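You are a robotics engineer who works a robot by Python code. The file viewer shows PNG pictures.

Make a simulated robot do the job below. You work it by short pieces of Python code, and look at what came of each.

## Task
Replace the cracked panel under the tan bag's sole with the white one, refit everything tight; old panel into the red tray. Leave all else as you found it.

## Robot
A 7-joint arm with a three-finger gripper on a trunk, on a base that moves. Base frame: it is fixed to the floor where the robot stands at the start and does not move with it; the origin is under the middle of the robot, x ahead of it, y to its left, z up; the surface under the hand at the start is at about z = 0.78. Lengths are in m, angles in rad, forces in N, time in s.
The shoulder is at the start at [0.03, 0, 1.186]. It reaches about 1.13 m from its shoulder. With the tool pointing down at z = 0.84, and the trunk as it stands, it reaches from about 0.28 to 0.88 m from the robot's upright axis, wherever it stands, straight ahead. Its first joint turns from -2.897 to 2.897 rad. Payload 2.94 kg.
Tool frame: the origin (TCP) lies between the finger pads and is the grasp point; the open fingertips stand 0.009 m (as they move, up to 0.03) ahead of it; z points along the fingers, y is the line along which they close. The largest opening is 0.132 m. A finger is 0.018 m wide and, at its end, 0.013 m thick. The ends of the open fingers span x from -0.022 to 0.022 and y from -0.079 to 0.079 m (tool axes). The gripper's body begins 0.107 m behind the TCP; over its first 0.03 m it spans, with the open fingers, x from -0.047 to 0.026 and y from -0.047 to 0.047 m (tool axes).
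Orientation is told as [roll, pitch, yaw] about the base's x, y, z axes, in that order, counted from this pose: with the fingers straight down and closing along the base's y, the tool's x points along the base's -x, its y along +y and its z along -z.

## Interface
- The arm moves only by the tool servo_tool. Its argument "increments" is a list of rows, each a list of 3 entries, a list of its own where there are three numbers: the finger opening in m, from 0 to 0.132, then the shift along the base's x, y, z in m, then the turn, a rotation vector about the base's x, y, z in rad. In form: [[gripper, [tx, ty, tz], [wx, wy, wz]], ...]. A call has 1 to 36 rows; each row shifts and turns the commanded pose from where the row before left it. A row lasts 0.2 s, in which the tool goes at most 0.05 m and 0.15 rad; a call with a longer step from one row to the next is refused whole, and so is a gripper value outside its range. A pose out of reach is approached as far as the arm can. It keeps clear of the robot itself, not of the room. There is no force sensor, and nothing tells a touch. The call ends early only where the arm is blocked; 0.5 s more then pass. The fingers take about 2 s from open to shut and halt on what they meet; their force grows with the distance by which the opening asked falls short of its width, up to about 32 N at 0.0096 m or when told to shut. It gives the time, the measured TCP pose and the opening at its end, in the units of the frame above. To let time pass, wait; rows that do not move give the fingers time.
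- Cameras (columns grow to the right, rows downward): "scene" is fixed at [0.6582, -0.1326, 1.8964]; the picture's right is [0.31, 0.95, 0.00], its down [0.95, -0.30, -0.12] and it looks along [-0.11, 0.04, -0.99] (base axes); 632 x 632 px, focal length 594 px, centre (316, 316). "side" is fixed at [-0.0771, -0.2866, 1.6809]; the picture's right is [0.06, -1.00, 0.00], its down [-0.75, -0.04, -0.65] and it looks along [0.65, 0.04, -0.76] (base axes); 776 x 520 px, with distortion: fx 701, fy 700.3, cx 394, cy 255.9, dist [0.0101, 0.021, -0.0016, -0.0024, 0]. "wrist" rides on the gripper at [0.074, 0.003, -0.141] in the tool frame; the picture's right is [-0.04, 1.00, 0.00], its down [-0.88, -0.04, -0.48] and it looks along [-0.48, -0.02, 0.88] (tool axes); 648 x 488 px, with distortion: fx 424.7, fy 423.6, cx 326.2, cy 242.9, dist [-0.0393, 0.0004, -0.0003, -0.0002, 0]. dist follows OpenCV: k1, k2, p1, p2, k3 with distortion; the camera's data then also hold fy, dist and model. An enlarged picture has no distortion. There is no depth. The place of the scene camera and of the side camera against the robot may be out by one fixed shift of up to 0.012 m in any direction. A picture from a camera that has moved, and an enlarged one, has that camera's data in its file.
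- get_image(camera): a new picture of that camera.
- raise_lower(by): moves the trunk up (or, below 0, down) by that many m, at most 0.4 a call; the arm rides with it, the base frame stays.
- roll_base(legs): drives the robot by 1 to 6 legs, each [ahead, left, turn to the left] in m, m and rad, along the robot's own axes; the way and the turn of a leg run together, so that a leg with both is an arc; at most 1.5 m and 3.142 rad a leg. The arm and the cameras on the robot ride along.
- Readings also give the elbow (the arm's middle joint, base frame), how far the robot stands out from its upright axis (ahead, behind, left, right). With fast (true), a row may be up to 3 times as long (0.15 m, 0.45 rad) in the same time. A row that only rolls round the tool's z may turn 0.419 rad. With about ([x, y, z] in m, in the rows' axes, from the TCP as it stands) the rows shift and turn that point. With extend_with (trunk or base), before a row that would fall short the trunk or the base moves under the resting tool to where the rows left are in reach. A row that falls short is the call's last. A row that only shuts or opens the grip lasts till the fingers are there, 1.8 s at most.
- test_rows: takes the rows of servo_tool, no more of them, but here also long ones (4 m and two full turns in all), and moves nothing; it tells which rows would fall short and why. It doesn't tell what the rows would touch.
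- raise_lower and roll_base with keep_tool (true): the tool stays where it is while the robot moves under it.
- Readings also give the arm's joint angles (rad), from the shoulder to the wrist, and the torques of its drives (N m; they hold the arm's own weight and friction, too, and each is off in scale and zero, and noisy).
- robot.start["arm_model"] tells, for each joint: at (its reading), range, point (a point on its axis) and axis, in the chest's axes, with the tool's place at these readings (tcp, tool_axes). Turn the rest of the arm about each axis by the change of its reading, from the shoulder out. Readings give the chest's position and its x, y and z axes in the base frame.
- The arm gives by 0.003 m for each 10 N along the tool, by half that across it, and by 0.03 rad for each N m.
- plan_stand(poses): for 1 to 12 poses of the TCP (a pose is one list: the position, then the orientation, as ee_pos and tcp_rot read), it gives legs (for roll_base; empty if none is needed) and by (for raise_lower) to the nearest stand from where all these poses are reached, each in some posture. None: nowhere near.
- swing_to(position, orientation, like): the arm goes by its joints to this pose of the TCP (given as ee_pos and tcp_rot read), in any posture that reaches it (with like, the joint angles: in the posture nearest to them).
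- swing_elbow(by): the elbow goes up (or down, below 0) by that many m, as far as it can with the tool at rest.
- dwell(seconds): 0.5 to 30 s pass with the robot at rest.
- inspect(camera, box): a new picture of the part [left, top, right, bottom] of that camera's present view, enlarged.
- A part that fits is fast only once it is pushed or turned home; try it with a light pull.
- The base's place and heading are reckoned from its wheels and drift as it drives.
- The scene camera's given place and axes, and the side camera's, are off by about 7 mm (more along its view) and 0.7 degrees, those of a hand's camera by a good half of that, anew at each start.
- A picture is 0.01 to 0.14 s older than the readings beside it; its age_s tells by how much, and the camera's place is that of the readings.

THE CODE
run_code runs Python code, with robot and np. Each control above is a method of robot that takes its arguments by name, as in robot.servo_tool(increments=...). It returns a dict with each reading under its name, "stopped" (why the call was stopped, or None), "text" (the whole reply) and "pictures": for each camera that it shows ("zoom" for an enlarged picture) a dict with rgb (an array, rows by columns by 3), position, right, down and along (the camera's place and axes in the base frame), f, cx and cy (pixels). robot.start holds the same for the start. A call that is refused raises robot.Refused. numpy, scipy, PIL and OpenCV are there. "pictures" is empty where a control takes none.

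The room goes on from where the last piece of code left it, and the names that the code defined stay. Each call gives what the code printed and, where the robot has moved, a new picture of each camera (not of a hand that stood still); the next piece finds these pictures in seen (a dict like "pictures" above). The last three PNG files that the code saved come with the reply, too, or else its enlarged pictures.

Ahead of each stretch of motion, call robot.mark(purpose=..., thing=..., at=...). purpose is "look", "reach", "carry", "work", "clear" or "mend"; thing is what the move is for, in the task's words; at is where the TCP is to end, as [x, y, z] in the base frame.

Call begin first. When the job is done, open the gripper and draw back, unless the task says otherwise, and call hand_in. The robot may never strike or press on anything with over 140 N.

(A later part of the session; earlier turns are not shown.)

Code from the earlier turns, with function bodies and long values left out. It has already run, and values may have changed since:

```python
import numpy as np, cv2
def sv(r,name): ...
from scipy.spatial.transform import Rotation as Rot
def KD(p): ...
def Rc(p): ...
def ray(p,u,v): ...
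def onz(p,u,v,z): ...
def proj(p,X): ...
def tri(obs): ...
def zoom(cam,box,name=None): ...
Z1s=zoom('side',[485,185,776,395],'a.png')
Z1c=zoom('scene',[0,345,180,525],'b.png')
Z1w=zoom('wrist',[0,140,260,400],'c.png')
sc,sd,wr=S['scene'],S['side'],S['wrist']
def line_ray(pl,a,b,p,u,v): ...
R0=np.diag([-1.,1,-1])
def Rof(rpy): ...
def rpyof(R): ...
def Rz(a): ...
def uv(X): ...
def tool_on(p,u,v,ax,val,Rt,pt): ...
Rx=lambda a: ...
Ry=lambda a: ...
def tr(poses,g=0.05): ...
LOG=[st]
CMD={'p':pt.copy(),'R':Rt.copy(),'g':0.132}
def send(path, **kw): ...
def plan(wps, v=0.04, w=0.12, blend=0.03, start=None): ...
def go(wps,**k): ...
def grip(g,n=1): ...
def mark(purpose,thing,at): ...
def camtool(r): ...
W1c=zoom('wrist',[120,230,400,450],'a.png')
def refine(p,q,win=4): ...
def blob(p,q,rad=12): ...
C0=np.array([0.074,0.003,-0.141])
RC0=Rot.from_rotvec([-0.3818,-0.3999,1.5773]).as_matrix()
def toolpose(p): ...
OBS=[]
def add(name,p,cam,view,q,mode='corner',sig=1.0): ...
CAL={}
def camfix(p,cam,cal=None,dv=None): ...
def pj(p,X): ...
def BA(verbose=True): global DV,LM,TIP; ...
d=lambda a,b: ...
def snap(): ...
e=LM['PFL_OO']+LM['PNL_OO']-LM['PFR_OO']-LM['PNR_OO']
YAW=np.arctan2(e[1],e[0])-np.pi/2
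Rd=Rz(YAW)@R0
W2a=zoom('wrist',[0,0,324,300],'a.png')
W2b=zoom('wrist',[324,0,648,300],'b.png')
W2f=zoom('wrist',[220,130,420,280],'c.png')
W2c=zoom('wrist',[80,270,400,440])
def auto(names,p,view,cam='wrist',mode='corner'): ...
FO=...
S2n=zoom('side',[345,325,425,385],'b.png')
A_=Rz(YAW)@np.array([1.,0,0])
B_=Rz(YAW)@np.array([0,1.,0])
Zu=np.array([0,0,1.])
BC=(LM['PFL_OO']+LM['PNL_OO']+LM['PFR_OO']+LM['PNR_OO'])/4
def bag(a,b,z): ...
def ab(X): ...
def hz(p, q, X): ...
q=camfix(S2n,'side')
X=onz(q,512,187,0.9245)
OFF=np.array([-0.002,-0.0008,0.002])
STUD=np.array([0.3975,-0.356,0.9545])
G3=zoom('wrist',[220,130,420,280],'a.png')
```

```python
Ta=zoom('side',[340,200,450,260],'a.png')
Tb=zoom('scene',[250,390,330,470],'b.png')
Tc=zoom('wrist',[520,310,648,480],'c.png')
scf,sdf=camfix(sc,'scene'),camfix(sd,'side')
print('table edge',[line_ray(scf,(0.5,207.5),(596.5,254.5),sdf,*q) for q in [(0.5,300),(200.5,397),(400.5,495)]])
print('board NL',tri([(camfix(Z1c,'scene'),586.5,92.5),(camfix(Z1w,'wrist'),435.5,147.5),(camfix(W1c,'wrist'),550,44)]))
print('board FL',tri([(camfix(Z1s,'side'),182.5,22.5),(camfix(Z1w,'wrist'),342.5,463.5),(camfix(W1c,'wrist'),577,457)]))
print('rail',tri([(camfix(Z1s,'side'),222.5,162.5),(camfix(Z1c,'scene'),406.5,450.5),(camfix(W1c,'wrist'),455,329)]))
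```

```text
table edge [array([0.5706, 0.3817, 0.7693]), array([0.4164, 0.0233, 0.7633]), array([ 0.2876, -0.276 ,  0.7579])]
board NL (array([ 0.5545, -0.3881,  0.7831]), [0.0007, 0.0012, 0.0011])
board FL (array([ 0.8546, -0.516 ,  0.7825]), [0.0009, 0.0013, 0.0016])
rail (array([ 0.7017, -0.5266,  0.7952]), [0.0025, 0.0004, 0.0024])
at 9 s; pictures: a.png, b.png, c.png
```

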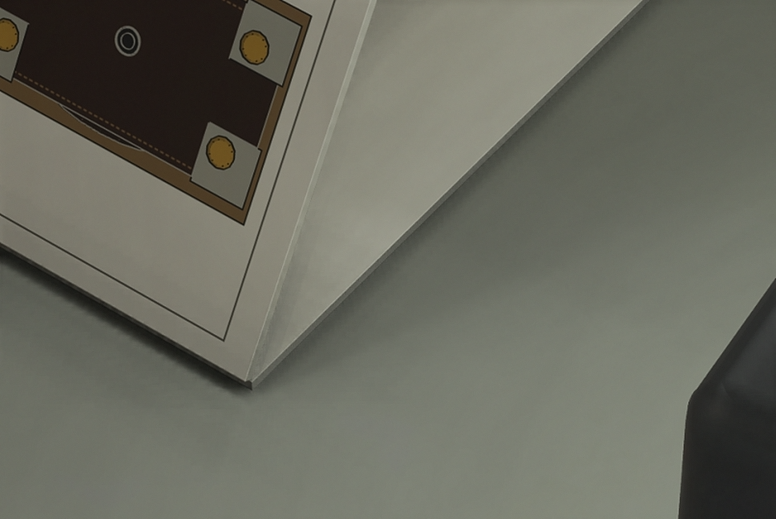

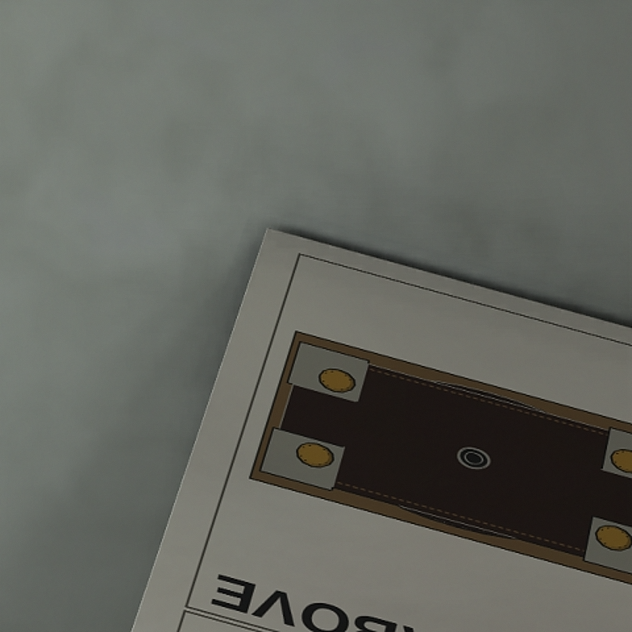

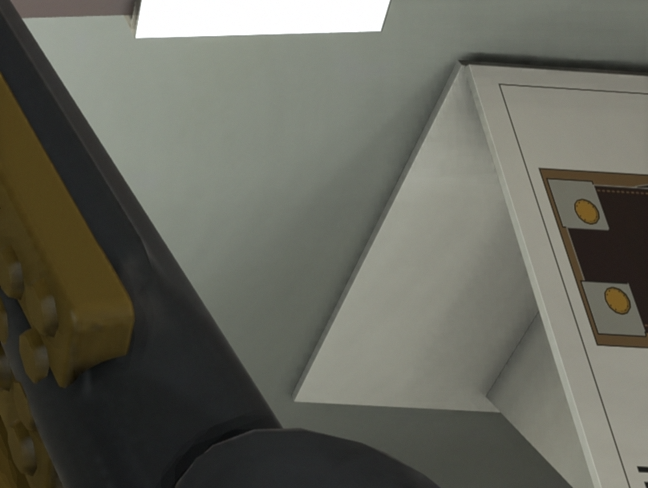

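```python
X,e=tri([(camfix(Ta,'side'),252.5,383.5),(camfix(Tc,'wrist'),461.5,62.5),(camfix(Tb,'scene'),267.5,229.5)]);print(X,e,hz(camfix(Ta,'side'),(252.5,390.5),X))
print(tri([(camfix(Ta,'side'),225.5,340.5),(camfix(Tc,'wrist'),499.5,85),(camfix(Tb,'scene'),300,254.5)]))
add('Xcard',Ta,'side',0,(225,340),None,2);add('Xcard',Tb,'scene',0,(299.5,254),None,2);add('Xcard',Tc,'wrist',5,(499,84.5),None,2)
PARK={'stud':(0.12,-0.31),'FR':(0.075,-0.31),'NR':(0.03,-0.31),'FL':(-0.015,-0.31),'NL':(-0.06,-0.31)}
ZT=0.776
tgt=bag(*PARK['stud'],ZT+0.033)
mark('carry','black stud',tgt)
r=go([(bag(0,0,1.01)-OFF,None,None),(bag(0.08,-0.22,1.0)-OFF,None,None),(bag(0.12,-0.31,0.92)-OFF,None,None),(tgt+[0,0,0.015]-OFF,None,None)],v=0.04)
w=snap();P6=zoom('wrist',[220,130,420,280],'a.png');S6=zoom('side',[660,360,776,450],'b.png')
```

```text
[ 0.7066 -0.2125  0.7811] [0.0008, 0.001, 0.0016] 0.7791474669943594
(array([ 0.7137, -0.2059,  0.7892]), [0.0004, 0.0007, 0.0009])
#6 t=12.6 pos [ 0.3634 -0.6871  0.8249] err mm [-3.5 -1.   2.9] rot err [0.0022 0.0022 0.0019] w 0.0213 tq [-0.56, -36.22, -24.75, -11.38, 0.16, 0.08, -0.26]
  view 6 tool [ 0.3638 -0.6861  0.8239] -cmd mm [-3.1  0.   1.9] rot [ 0.0037 -0.0023  0.0024]
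at 13 s; pictures: scene, wrist, side, a.png, b.png
```

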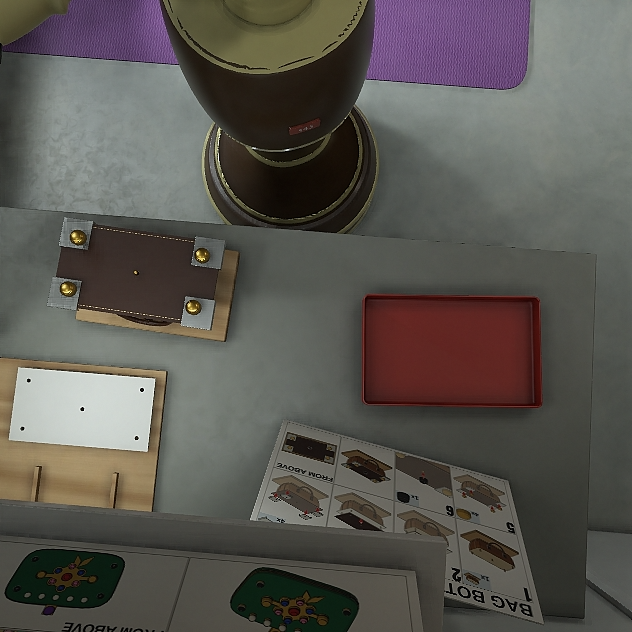

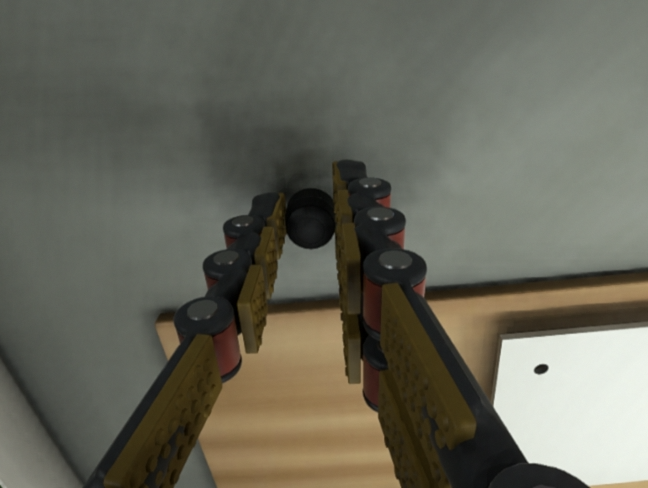

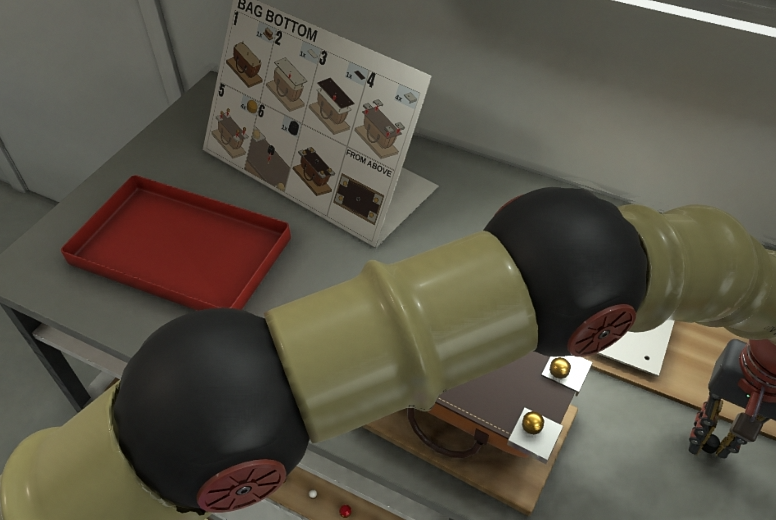

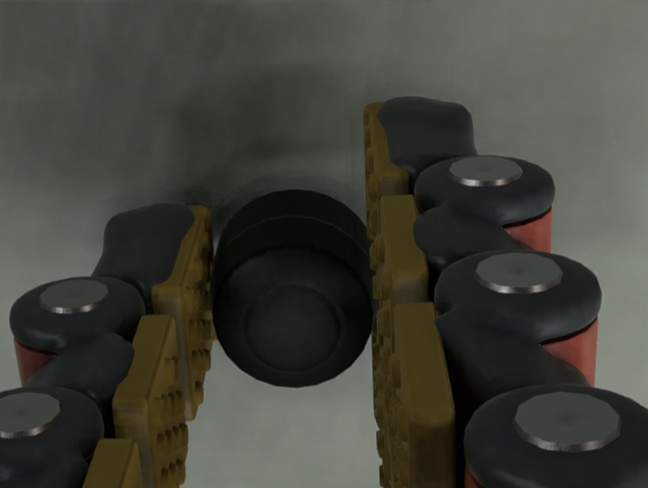

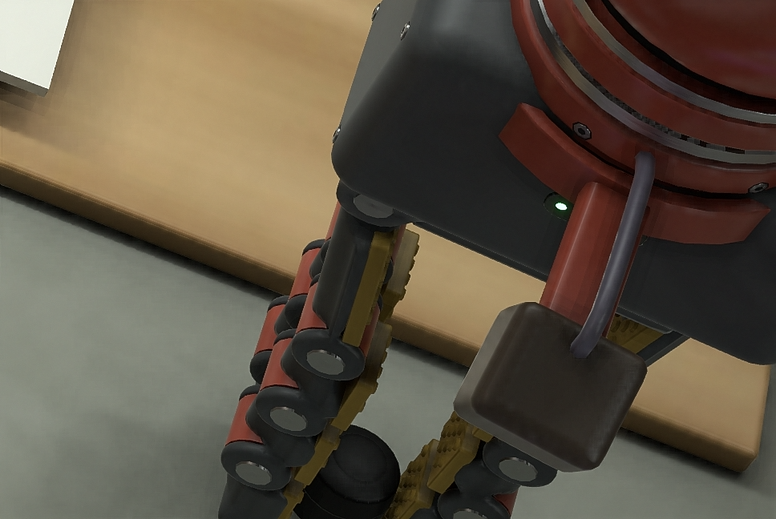

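```python
W6=zoom('wrist',[460,255,648,488],'a.png')
W6b=zoom('wrist',[110,270,260,380],'b.png')
C6=zoom('scene',[40,200,240,345],'c.png')
q=camfix(W6,'wrist')
for n in ['Wh_NR','Wc_NR','Wh_FR','Wc_FR','Wh_C']: print(n,pj(q,LM[n]))
```

```text
Wh_NR [[390.7709 235.5888]]
Wc_NR [[311.889  175.6679]]
Wh_FR [[350.9379 444.6772]]
Wc_FR [[271.0526 491.612 ]]
Wh_C [[755.7468 323.1424]]
at 13 s; pictures: a.png, b.png, c.png
```

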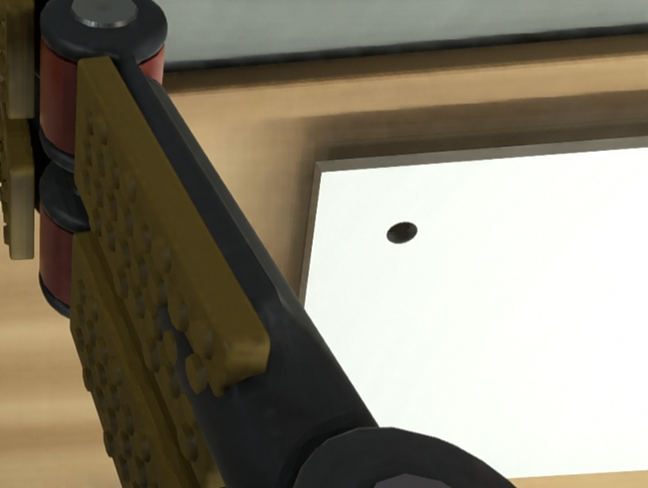

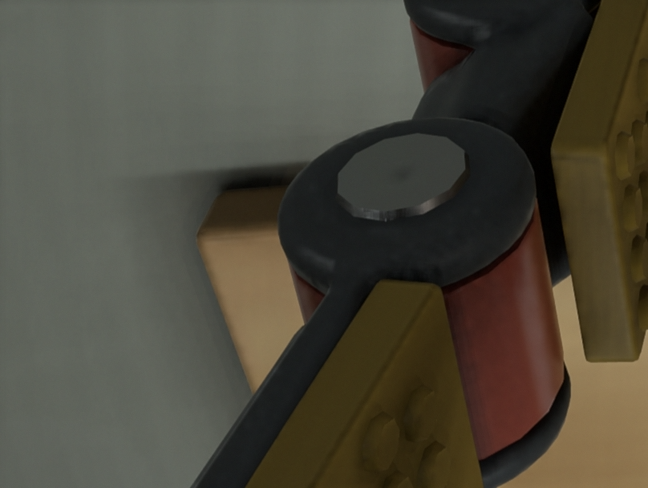

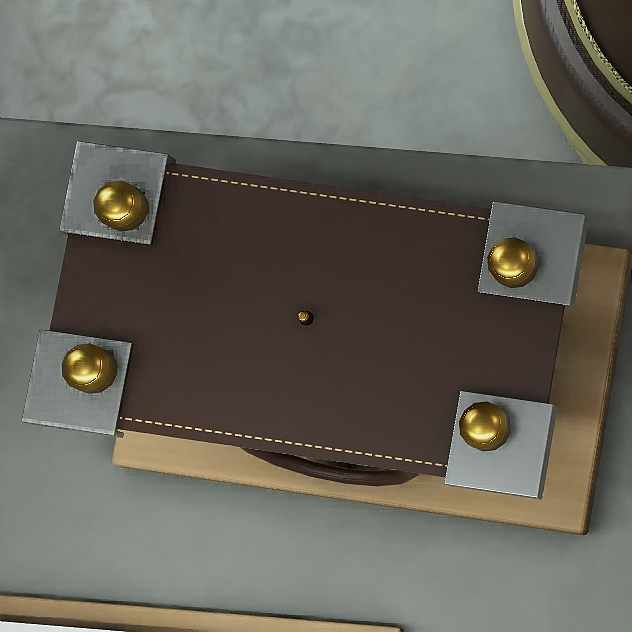

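```python
add('Wh_NR',W6,'wrist',6,(402,232),'corner0' and None,1)
OBS[-1]=OBS[-1][:4]+(blob(W6,(402,232),22)+0.5,1)
add('Wc_NR',W6,'wrist',6,(321,172))
add('Xb_NR',W6b,'wrist',6,(198,237),None,3);add('Xb_NR',S6,'side',0,(752,456),None,4)
for p,c,v,q in [(Z1c,'scene',0,(585,94)),(Z1w,'wrist',0,(434,150)),(W1c,'wrist',1,(550,48))]: add('Xb_NL',p,c,v,q,None,2)
for p,c,v,q in [(Z1s,'side',0,(182,22)),(Z1w,'wrist',0,(342,463)),(W1c,'wrist',1,(576,457))]: add('Xb_FL',p,c,v,q,None,2)
for k,q in {'NR_OO':(77,142),'NR_ox':(167,155),'NR_II':(150,244),'NR_oy':(61,232)}.items(): add('P'+k,C6,'scene',0,q)
BA()
for n in LM: print(n,LM[n])
print('panel',d('Wc_NL','Wc_FL'),d('Wc_NR','Wc_FR'),d('Wc_NL','Wc_NR'),d('Wc_FL','Wc_FR'),'holes',d('Wh_NL','Wh_FL'),d('Wh_NL','Wh_NR'))
print('board bottom',hz(camfix(W6b,'wrist'),(221,191),LM['Xb_NR']),hz(camfix(S6,'side'),(742,473),LM['Xb_NR']))
print('panel bottom',hz(camfix(W6,'wrist'),(316.5,162),LM['Wc_NR']))
Pin6=zoom('scene',[116,253,156,293],'a.png')
```

```text
res PNR_OO side 0 [-1.3  1.6]
  res Wc_FL wrist 2 [-2.5  0.4]
  res Wc_NR wrist 2 [-3.1 -0.1]
  res PFR_OO wrist 2 [-3.8  0.2]
  finger o 0.009 [-0.4  0.6]
  finger o -0.009 [1.2 1. ]
  finger o 0.022 [-0.9  0.1]
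  finger o 0.004 [-1.5  0.4]
  finger o -0.004 [-0.1  0.1]
  finger o -0.022 [-0.8 -0.3]
  finger a 0.009 [-0.5  0.1]
  finger a -0.009 [1.1 0.1]
  finger a 0.022 [ 0.3 -0. ]
  finger a 0.004 [-0.  -0.7]
  finger a -0.004 [0.4 0. ]
  finger a -0.022 [0.2 0.4]
  finger b 0.009 [ 0.  -1.4]
  finger b -0.009 [-0.5 -0.1]
  finger b 0.022 [-0.  -0.9]
  finger b 0.004 [0.3 0.1]
  finger b -0.004 [ 0.5 -1.1]
  finger b -0.022 [0.8 3.2]
{'wrist': array([ 0.0012,  0.0067,  0.0035, -0.0007, -0.0015, -0.0056]), 'scene': array([-0.0059,  0.0009, -0.013 , -0.0038, -0.0112, -0.0119]), 'side': array([-0.006 , -0.001 , -0.0073,  0.0007, -0.001 , -0.0026])} 
sd [0.0006 0.0004 0.0013 0.0019 0.0024 0.0025] 
 {0: array([ 0.0003, -0.0005,  0.0003, -0.0004, -0.0004, -0.0008]), 1: array([-0.0004, -0.0002, -0.0003,  0.0003,  0.0005, -0.0004]), 2: array([ 0.0001,  0.0007, -0.    , -0.0002, -0.0004,  0.0011]), 5: array([-0.0001,  0.0003, -0.    ,  0.0003,  0.0002,  0.0007]), 6: array([ 0.0001, -0.0002,  0.0001,  0.0001, -0.0001, -0.0004])} {'a': np.float64(0.029689540298213513), 'b': np.float64(0.030538542558252973), 'o': np.float64(0.008276013843602869)} 0.0003413905240032685 {'P': np.float64(0.9255235542405572), 'W': np.float64(0.806116167817196)} {'P': np.float64(0.0015177522277436473), 'W': np.float64(0.0016155423277134794)} {'a': np.float64(0.0012533525878733226), 'b': np.float64(0.0012617174800892033), 'o': np.float64(0.0010222290841759801)}
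PFL_II [ 0.4591 -0.2909  0.9255]
PFL_OO [ 0.5245 -0.2697  0.9255]
PFL_ox [ 0.5026 -0.3123  0.9254]
PFL_oy [ 0.4812 -0.2479  0.9255]
PFR_II [ 0.3816 -0.4442  0.9255]
PFR_OO [ 0.4027 -0.5087  0.9255]
PFR_ox [ 0.4246 -0.4658  0.9255]
PFR_oy [ 0.3597 -0.487   0.9255]
PNL_II [ 0.4127 -0.2672  0.9255]
PNL_OO [ 0.3915 -0.2022  0.9255]
PNL_ox [ 0.3695 -0.2454  0.9255]
PNL_oy [ 0.4345 -0.2242  0.9256]
PNR_II [ 0.335  -0.4206  0.9256]
PNR_OO [ 0.2702 -0.4418  0.9256]
PNR_ox [ 0.2923 -0.3984  0.9255]
PNR_oy [ 0.313  -0.4632  0.9255]
Wc_FL [ 0.6807 -0.4577  0.8061]
Wc_FR [ 0.5821 -0.6871  0.8061]
Wc_NL [ 0.5612 -0.4067  0.8061]
Wc_NR [ 0.4631 -0.6359  0.8061]
Wh_C [ 0.5717 -0.5471  0.8061]
Wh_FL [ 0.6518 -0.4695  0.8061]
Wh_FR [ 0.5708 -0.6583  0.8061]
Wh_NL [ 0.5727 -0.4357  0.8061]
Wh_NR [ 0.4918 -0.6244  0.8062]
Xb_FL [ 0.8485 -0.5139  0.7872]
Xb_NL [ 0.5544 -0.3879  0.7877]
Xb_NR [ 0.3817 -0.7891  0.7898]
Xcard [ 0.7117 -0.2058  0.7911]
Xstud [ 0.3972 -0.3556  0.9418]
panel 0.12992313161647037 0.12957764863587304 0.24927039700326803 0.24965018345994353 holes 0.0860061941193612 0.2053930603446095
board bottom 0.7806973488103565 0.7816035748013338
panel bottom 0.8020154898133415
at 13 s; pictures: a.png
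```

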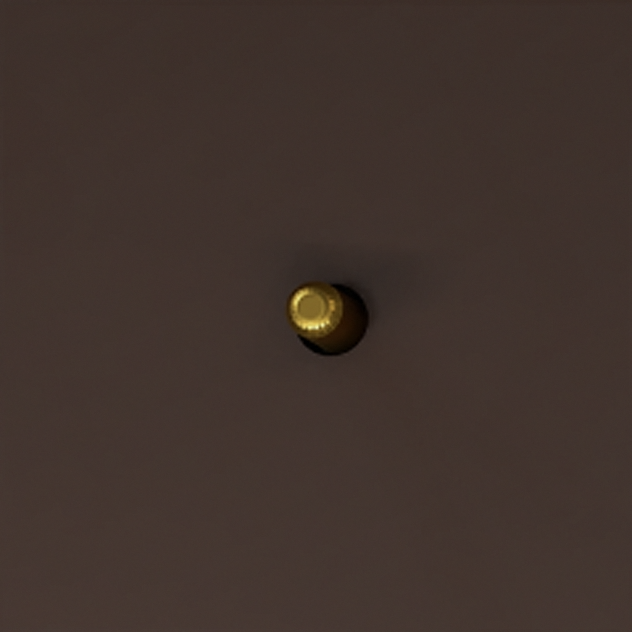

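```python
def rebag():
    global BC,YAW,A_,B_,Rd
    e=LM['PFL_OO']+LM['PNL_OO']-LM['PFR_OO']-LM['PNR_OO'];YAW=np.arctan2(e[1],e[0])-np.pi/2
    A_=Rz(YAW)@np.array([1.,0,0]);B_=Rz(YAW)@np.array([0,1.,0]);Rd=Rz(YAW)@R0
    BC=(LM['PFL_OO']+LM['PNL_OO']+LM['PFR_OO']+LM['PNR_OO'])/4;BC[2]=0;print(BC,np.degrees(YAW))
rebag()
ZT=0.780
PIN={'FR':(0.043,-0.103),'NR':(-0.043,-0.103),'FL':(0.043,0.103),'NL':(-0.043,0.103),'stud':(0,0)}
PUT={}
p=CMD['p'].copy();p[2]=0.8115-0.002
r=go([(p,None,None)],v=0.006);w=snap();zoom('wrist',[220,130,420,280],'a.png')
PUT['stud']=p.copy()
mark('clear','black stud',p+[0,0,0.05])
r=grip(0.042)
zoom('wrist',[220,130,420,280],'b.png')
def reach_from_park(tgt,g,zc=1.0,hover=0.0):
    p=CMD['p'];mid=tgt.copy();mid[2]=zc
    up=p.copy();up[2]=p[2]+0.07
    way=p+(tgt-p)*0.25;way[2]=zc-0.005
    go([(up,Rd,g),(way,Rd,g),(mid,Rd,g),(tgt+[0,0,hover],Rd,g)],v=0.04,blend=0.022)
tgt=bag(*PIN['FR'],0.9575)
mark('reach','gold foot',tgt)
reach_from_park(tgt-OFF,0.042,zc=1.015,hover=0.022)
w=snap();H7=zoom('wrist',[200,100,440,280],'c.png')
```

```text
[ 0.3972 -0.3556  0.    ] -26.935229129008533
#7 t=13.6 pos [ 0.3632 -0.6878  0.811 ] err mm [-3.7 -1.7  1.5] rot err [0.004  0.0013 0.0019] w 0.0213 tq [-0.72, -37.14, -25.23, -11.5, -0.11, -0.02, -0.14]
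  view 7 tool [ 0.3648 -0.6868  0.8108] -cmd mm [-2.1 -0.7  1.3] rot [ 0.0062 -0.0026  0.0013]
#8 t=14.6 pos [ 0.3639 -0.6869  0.8101] err mm [-3.  -0.8  0.6] rot err [-0.0027  0.0036  0.0019] w 0.042 tq [-0.63, -36.54, -25.1, -11.68, 0.05, 0.02, -0.18]
#9 t=17.6 pos [ 0.3866 -0.4658  0.9796] err mm [-4.3  0.3  2.1] rot err [-0.0005 -0.0009 -0.0039] w 0.042 tq [-1.01, -24.23, -22.22, -11.07, 0.12, 0.09, -0.24]
  view 9 tool [ 0.3868 -0.4652  0.9795] -cmd mm [-4.1  0.9  2. ] rot [ 0.0008 -0.0002 -0.0051]
at 18 s; pictures: scene, wrist, side, a.png, b.png, c.png
```

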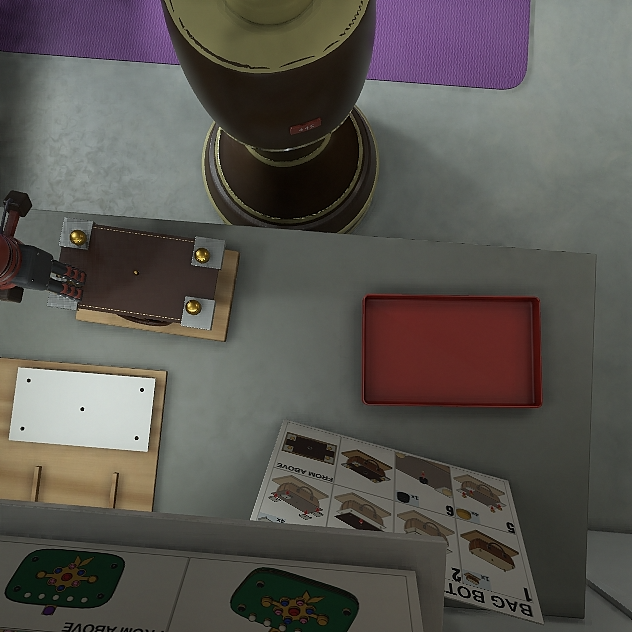

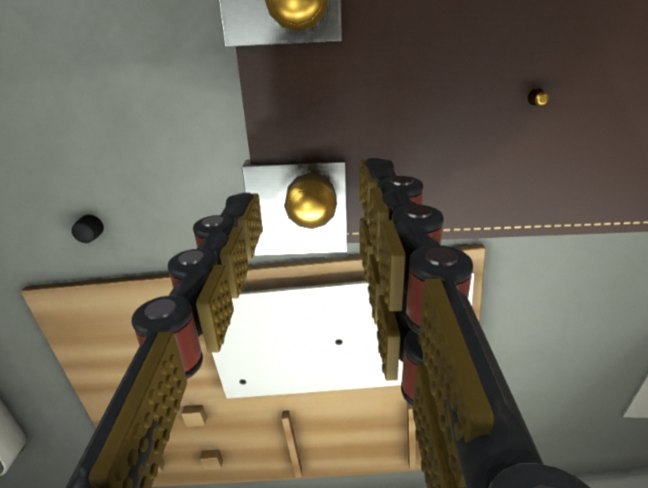

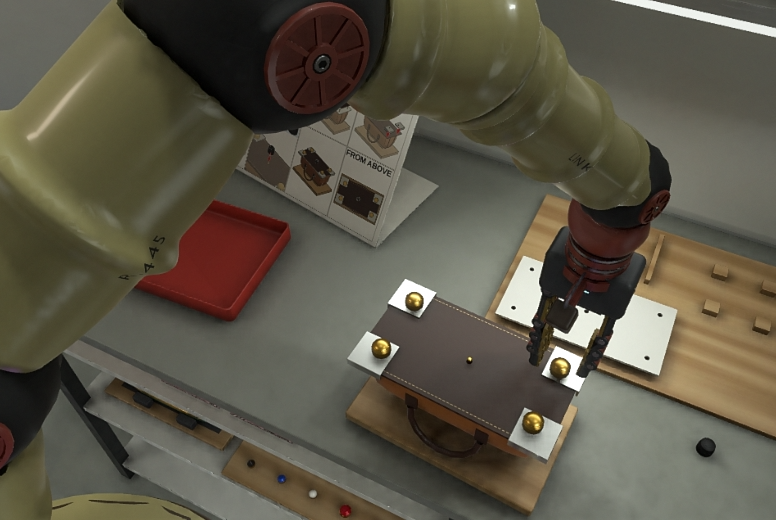

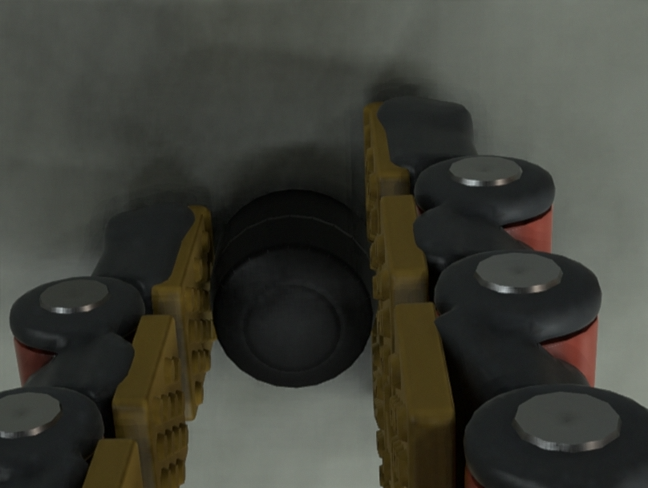

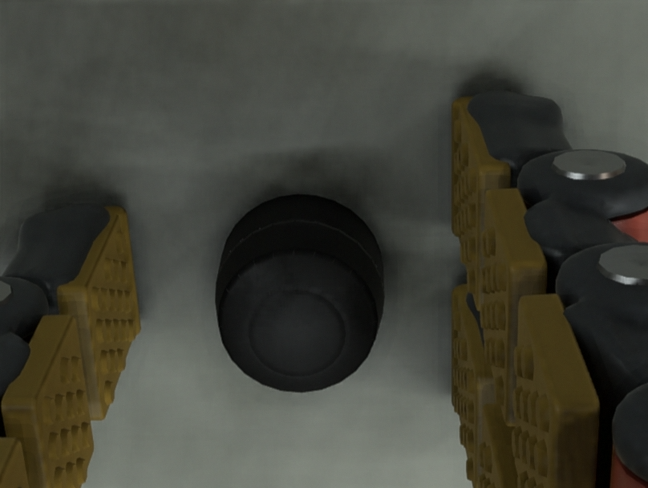

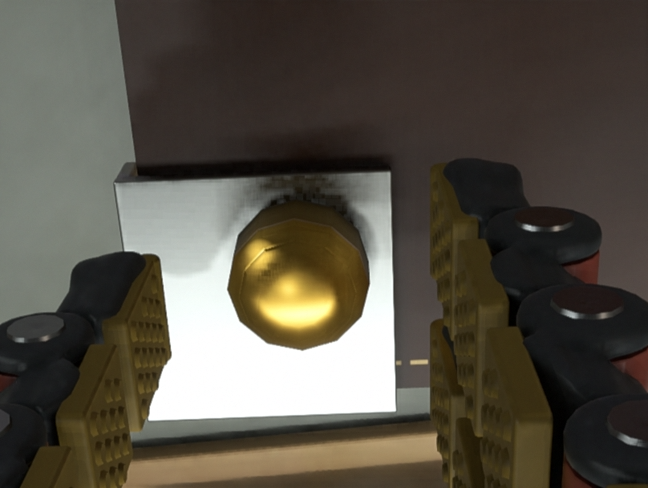

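```python
q=camfix(H7,'wrist')
for n,u in [('PFR_II',(391,171)),('PFR_oy',(115,182)),('PFR_ox',(396,411))]:
    u=refine(H7,u)+0.5;X=onz(q,*u,0.9255);print(n,np.round((X-LM[n])*1e3,1))
print('foot',ab(onz(q,299,280,0.9255+0.012)))
def cur(): return LOG[-1]['tp'][0]
def to(tgt,g=None,v=0.012):   # finish a short move, using the last seen offset
    return go([(CMD['p']+(tgt-cur()),None,g)],v=v)
GR={}
r=to(tgt,0.038)
r=grip(0.012);w=snap();GR['FR']=(cur().copy(),zoom('wrist',[220,130,420,280],'a.png'))
mark('work','gold foot',tgt+[0,0,0.02])
r=go([(CMD['p']+[0,0,0.02],None,None)],v=0.005);w=snap();zoom('wrist',[220,130,420,280],'b.png')
zoom('side',[510,310,610,400],'c.png')
```

```text
PFR_II [ 0.3 -0.6 -0. ]
PFR_oy [ 0.3 -0.7 -0. ]
PFR_ox [ 0.1 -0.7 -0. ]
foot [ 0.0413 -0.1028  0.9375]
#10 t=19.0 pos [ 0.3899 -0.4674  0.9571] err mm [-3.2  0.4  1.6] rot err [-0.     -0.0045 -0.0049] w 0.0381 tq [-1.01, -24.87, -22.43, -10.38, -0.02, 0.13, -0.21]
#11 t=19.9 pos [ 0.3896 -0.4666  0.9576] err mm [-3.5  1.2  2.1] rot err [-0.0058 -0.0004 -0.0019] w 0.024 tq [-1.31, -25.96, -21.81, -9.93, 0.18, 0.26, -0.13]
  view 11 tool [ 0.3901 -0.4669  0.9574] -cmd mm [-3.   0.9  1.9] rot [-0.0028 -0.0001 -0.0035]
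#12 t=21.5 pos [ 0.3896 -0.4631  0.9702] err mm [-3.5  4.7 -5.3] rot err [0.0032 0.004  0.0021] w 0.024 tq [1.04, -35.71, -33.25, -18.39, -0.67, -0.84, -0.24]
  view 12 tool [ 0.39   -0.4634  0.9705] -cmd mm [-3.1  4.4 -5. ] rot [ 0.0052  0.0043 -0.0006]
at 22 s; pictures: scene, wrist, side, a.png, b.png, c.png
```

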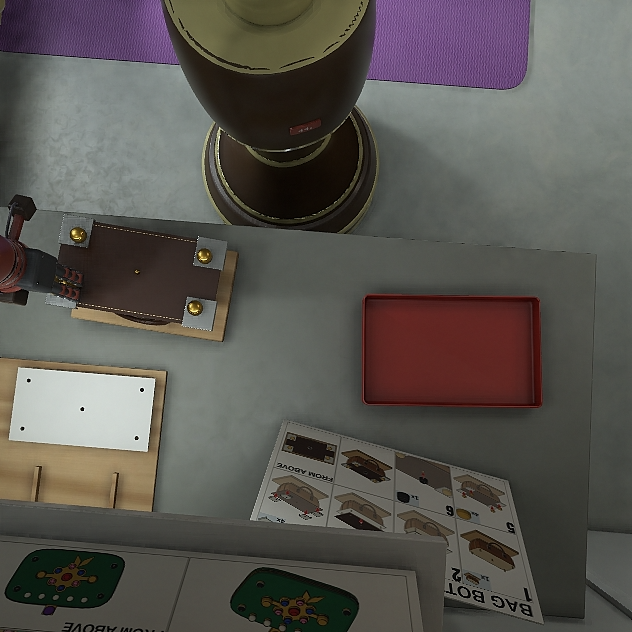

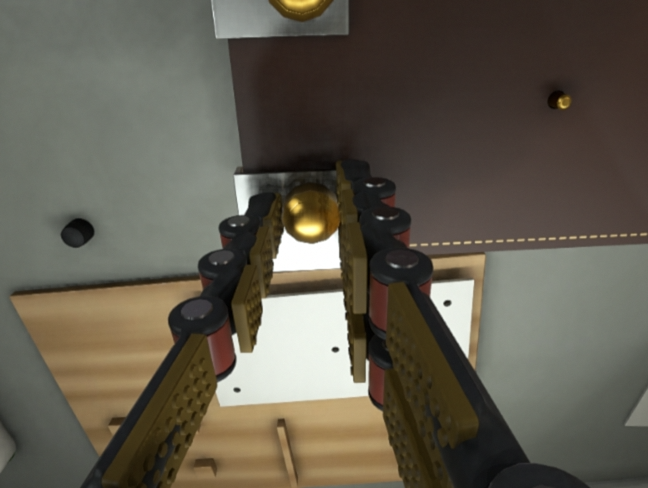

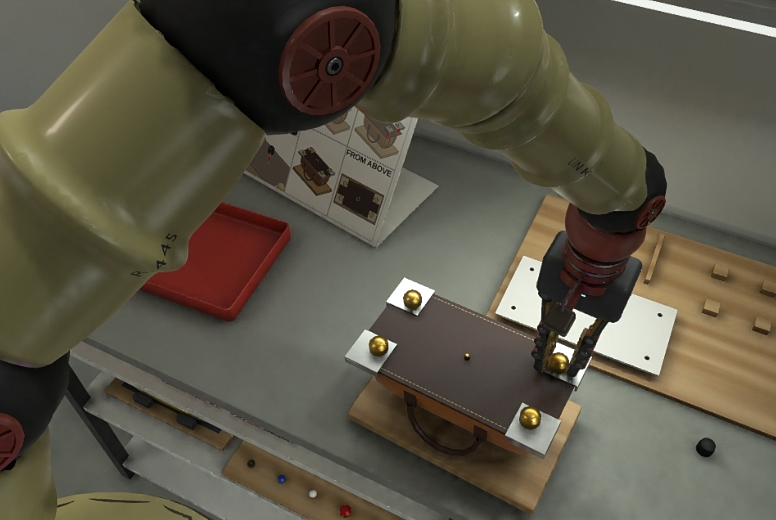

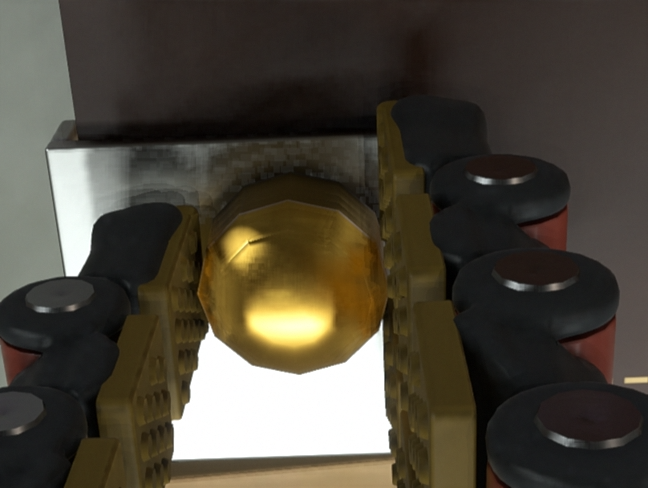

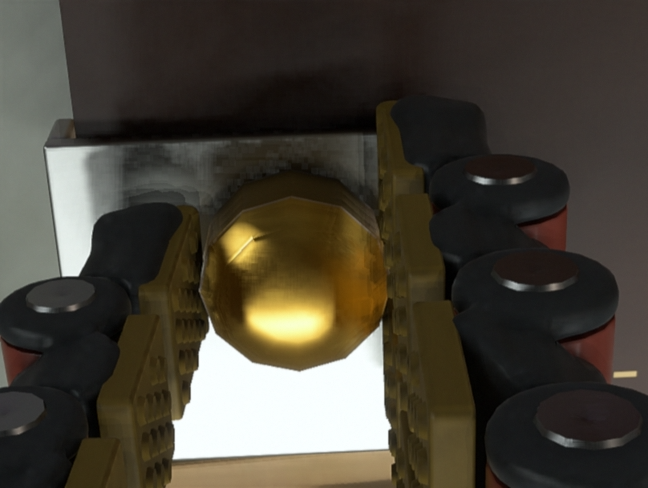

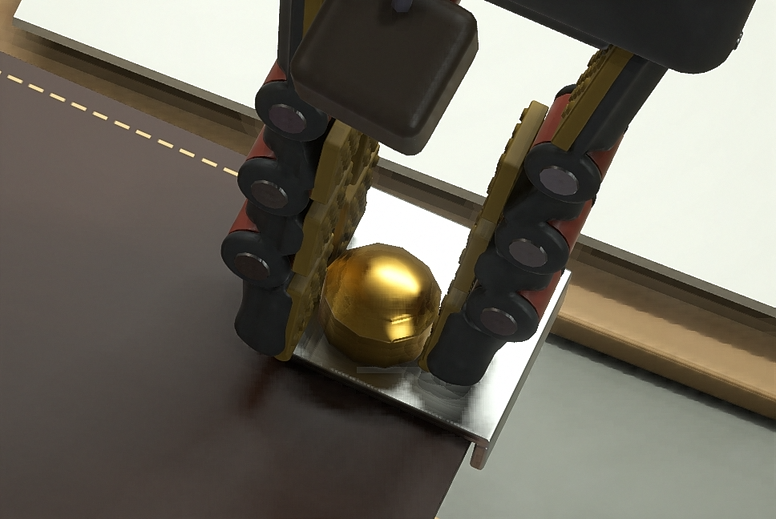

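```python
mark('mend','tan bag',GR['FR'][0])
r=go([(CMD['p']-[0,0,0.02],None,None)],v=0.005);w=snap();G13=zoom('wrist',[250,160,370,260],'a.png')
print(r['text'])
C13=zoom('scene',[40,200,240,345],'b.png')
q=camfix(C13,'scene')
for k in ['NL_OO','NL_II','NL_ox','FL_OO','FL_II','NR_OO','NR_ox']:
    u=refine(C13,pj(q,LM['P'+k])[0]-0.5,5)+0.5;print(k,np.round((onz(q,*u,0.9255)-LM['P'+k])*1e3,1))
```

```text
#13 t=22.9 pos [ 0.3903 -0.4712  0.9583] err mm [-2.8 -3.4  2.8] rot err [-0.0049 -0.0053  0.0031] w 0.0241 tq [-5.06, -25.08, -21.56, -9.61, 1.3, 0.68, -0.18]
  view 13 tool [ 0.3898 -0.4705  0.9579] -cmd mm [-3.2 -2.7  2.4] rot [-0.0055 -0.0045  0.0025]
time: 22.9
ee_pos: [0.3903, -0.4712, 0.9583]
tcp_rot: [-0.002, -0.007, -0.467]
gripper_width: 0.0241
joint angles: [0.916, 0.368, 0.49, 1.548, 0.0, 0.721, -0.449]
joint torques: [-5.06, -25.08, -21.56, -9.61, 1.3, 0.68, -0.18]
elbow: [0.1997, -0.2186, 1.5104]
joints allow a turn about the tool's z of: [3.316, -2.443]
trunk travel left (down, up): [-0.25, 0.29]
robot x, y, heading: [-0.0017, 0.0018, -0.004]
stands out: [0.454, 0.27, 0.27, 0.535]
chest position: [0.0032, -0.0051, 1.1844]
chest axes: [[1.0, -0.0003, -0.0028], [0.0003, 1.0, 0.004], [0.0028, -0.004, 1.0]]
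NL_OO [-0. -0. -0.]
NL_II [-0. -0. -0.]
NL_ox [-0. -0. -0.]
FL_OO [0. 0. 0.]
FL_II [0. 0. 0.]
NR_OO [-0.  -0.  -0.1]
NR_ox [0. 0. 0.]
at 23 s; pictures: scene, wrist, side, a.png, b.png
```

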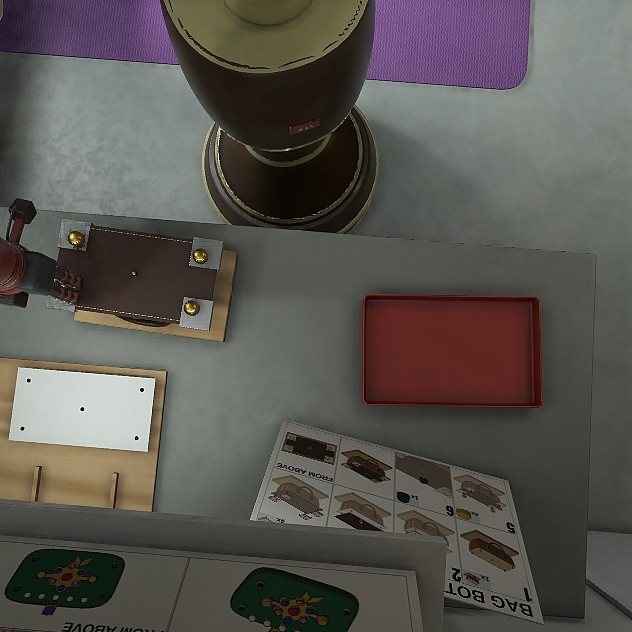

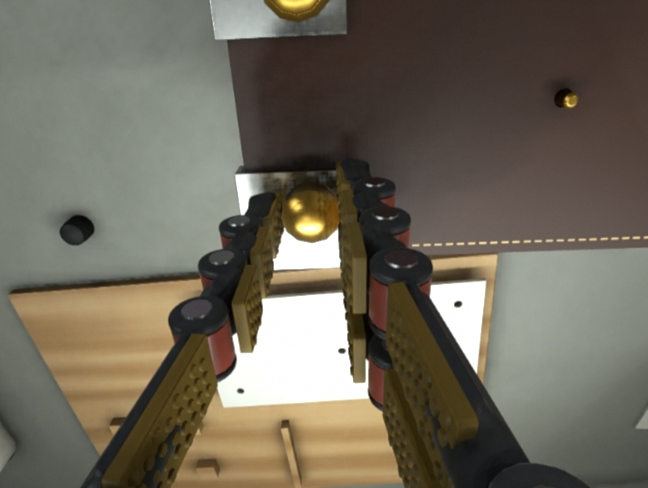

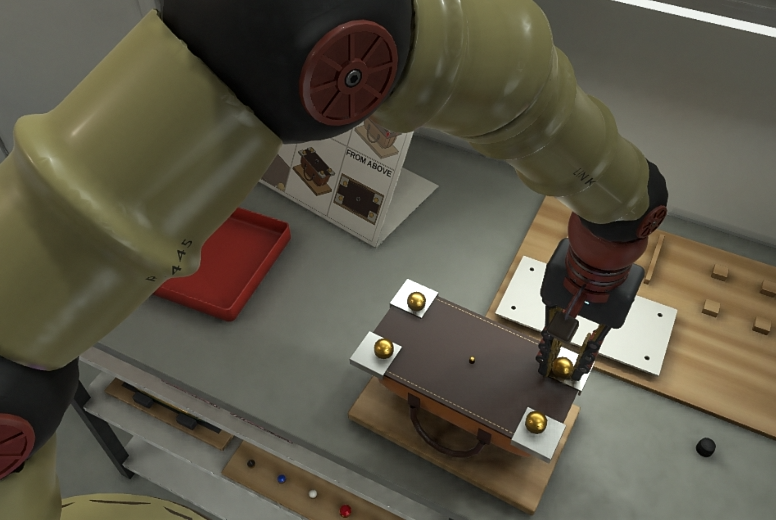

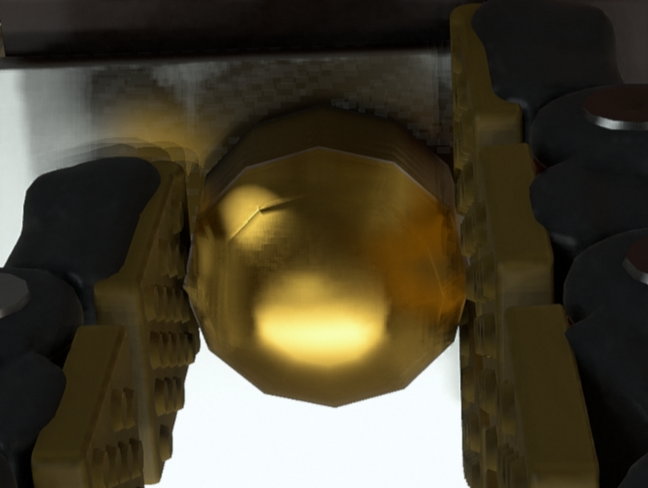

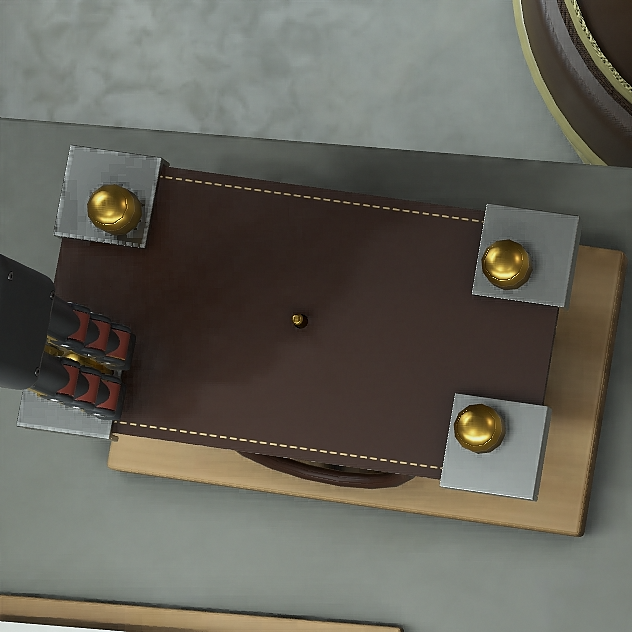

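```python
def tray_(p,u,v):   # ray in the tool frame for a wrist picture
    Mw=Rot.from_rotvec(CAL['wrist'][3:]).as_matrix()@RC0
    w=Mw@np.array([(u-p['cx'])/p['f'],(v-p['cy'])/p['f'],1]);return C0+CAL['wrist'][:3],w
def intool(p,u,v,z):
    o,w=tray_(p,u+0.5,v+0.5);return o+w*(z-o[2])/w[2]
vs=[(320,147),(393,161),(448,205),(454,340),(404,388),(334,407),(265,393),(207,347),(187,285),(199,218),(245,165)]
def circ(P):
    P=np.array(P)[:,:2];s=np.linalg.lstsq(np.c_[2*P,np.ones(len(P))],(P**2).sum(1),rcond=None)[0]
    return s[:2],np.sqrt(s[2]+s[:2]@s[:2])
for z in (0.018,0.021,0.024): print(z,circ([intool(G13,*v,z) for v in vs]))
print('base vertex',intool(G13,323,108,0.032), 'stud',intool(G3,293,328,0.0123))
def turn(ang,c_tool,dz=0.0,step=0.2,g=None,shift=np.zeros(3)):
    n=int(np.ceil(abs(ang)/step))+1;sp=np.ones(n)
    if n>=3: sp[0]=sp[-1]=0.5
    s=np.cumsum(sp)/sp.sum();c=CMD['p']+CMD['R']@np.r_[c_tool[:2],0];path=[]
    for i,t in enumerate(s):
        Q=Rz(ang*t)@CMD['R'];path.append((c-Q@np.r_[c_tool[:2],0]+[0,0,dz*t]+shift*min(1,(i+1)/2),Q,CMD['g'] if g is None else g))
    return send(path)
ct=circ([intool(G13,*v,0.021) for v in vs])[0]
mark('work','gold foot',cur())
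r=turn(np.radians(60),ct,dz=0.001,step=0.14,shift=np.array([0,-0.003,0]));w=snap();zoom('wrist',[250,160,370,260],'a.png');zoom('side',[510,310,610,400],'b.png')
```

```text
0.018 (array([0.0028, 0.0008]), np.float64(0.011945340826025106))
0.021 (array([0.0014, 0.0006]), np.float64(0.012175847766846725))
0.024 (array([0.    , 0.0004]), np.float64(0.012406354707668347))
base vertex [0.0128 0.0004 0.032 ] stud [-0.0004  0.0006  0.0123]
#14 t=25.0 pos [ 0.3914 -0.4731  0.9587] err mm [-2.2 -3.8  2.2] rot err [-0.0052  0.0026 -0.0091] w 0.0241 tq [-4.21, -26.06, -22.61, -10.55, 1.06, 0.52, -0.12]
  view 14 tool [ 0.3913 -0.4697  0.9596] -cmd mm [-2.3 -0.4  3.1] rot [-0.0048  0.0047 -0.0076]
at 25 s; pictures: scene, wrist, side, a.png, b.png
```

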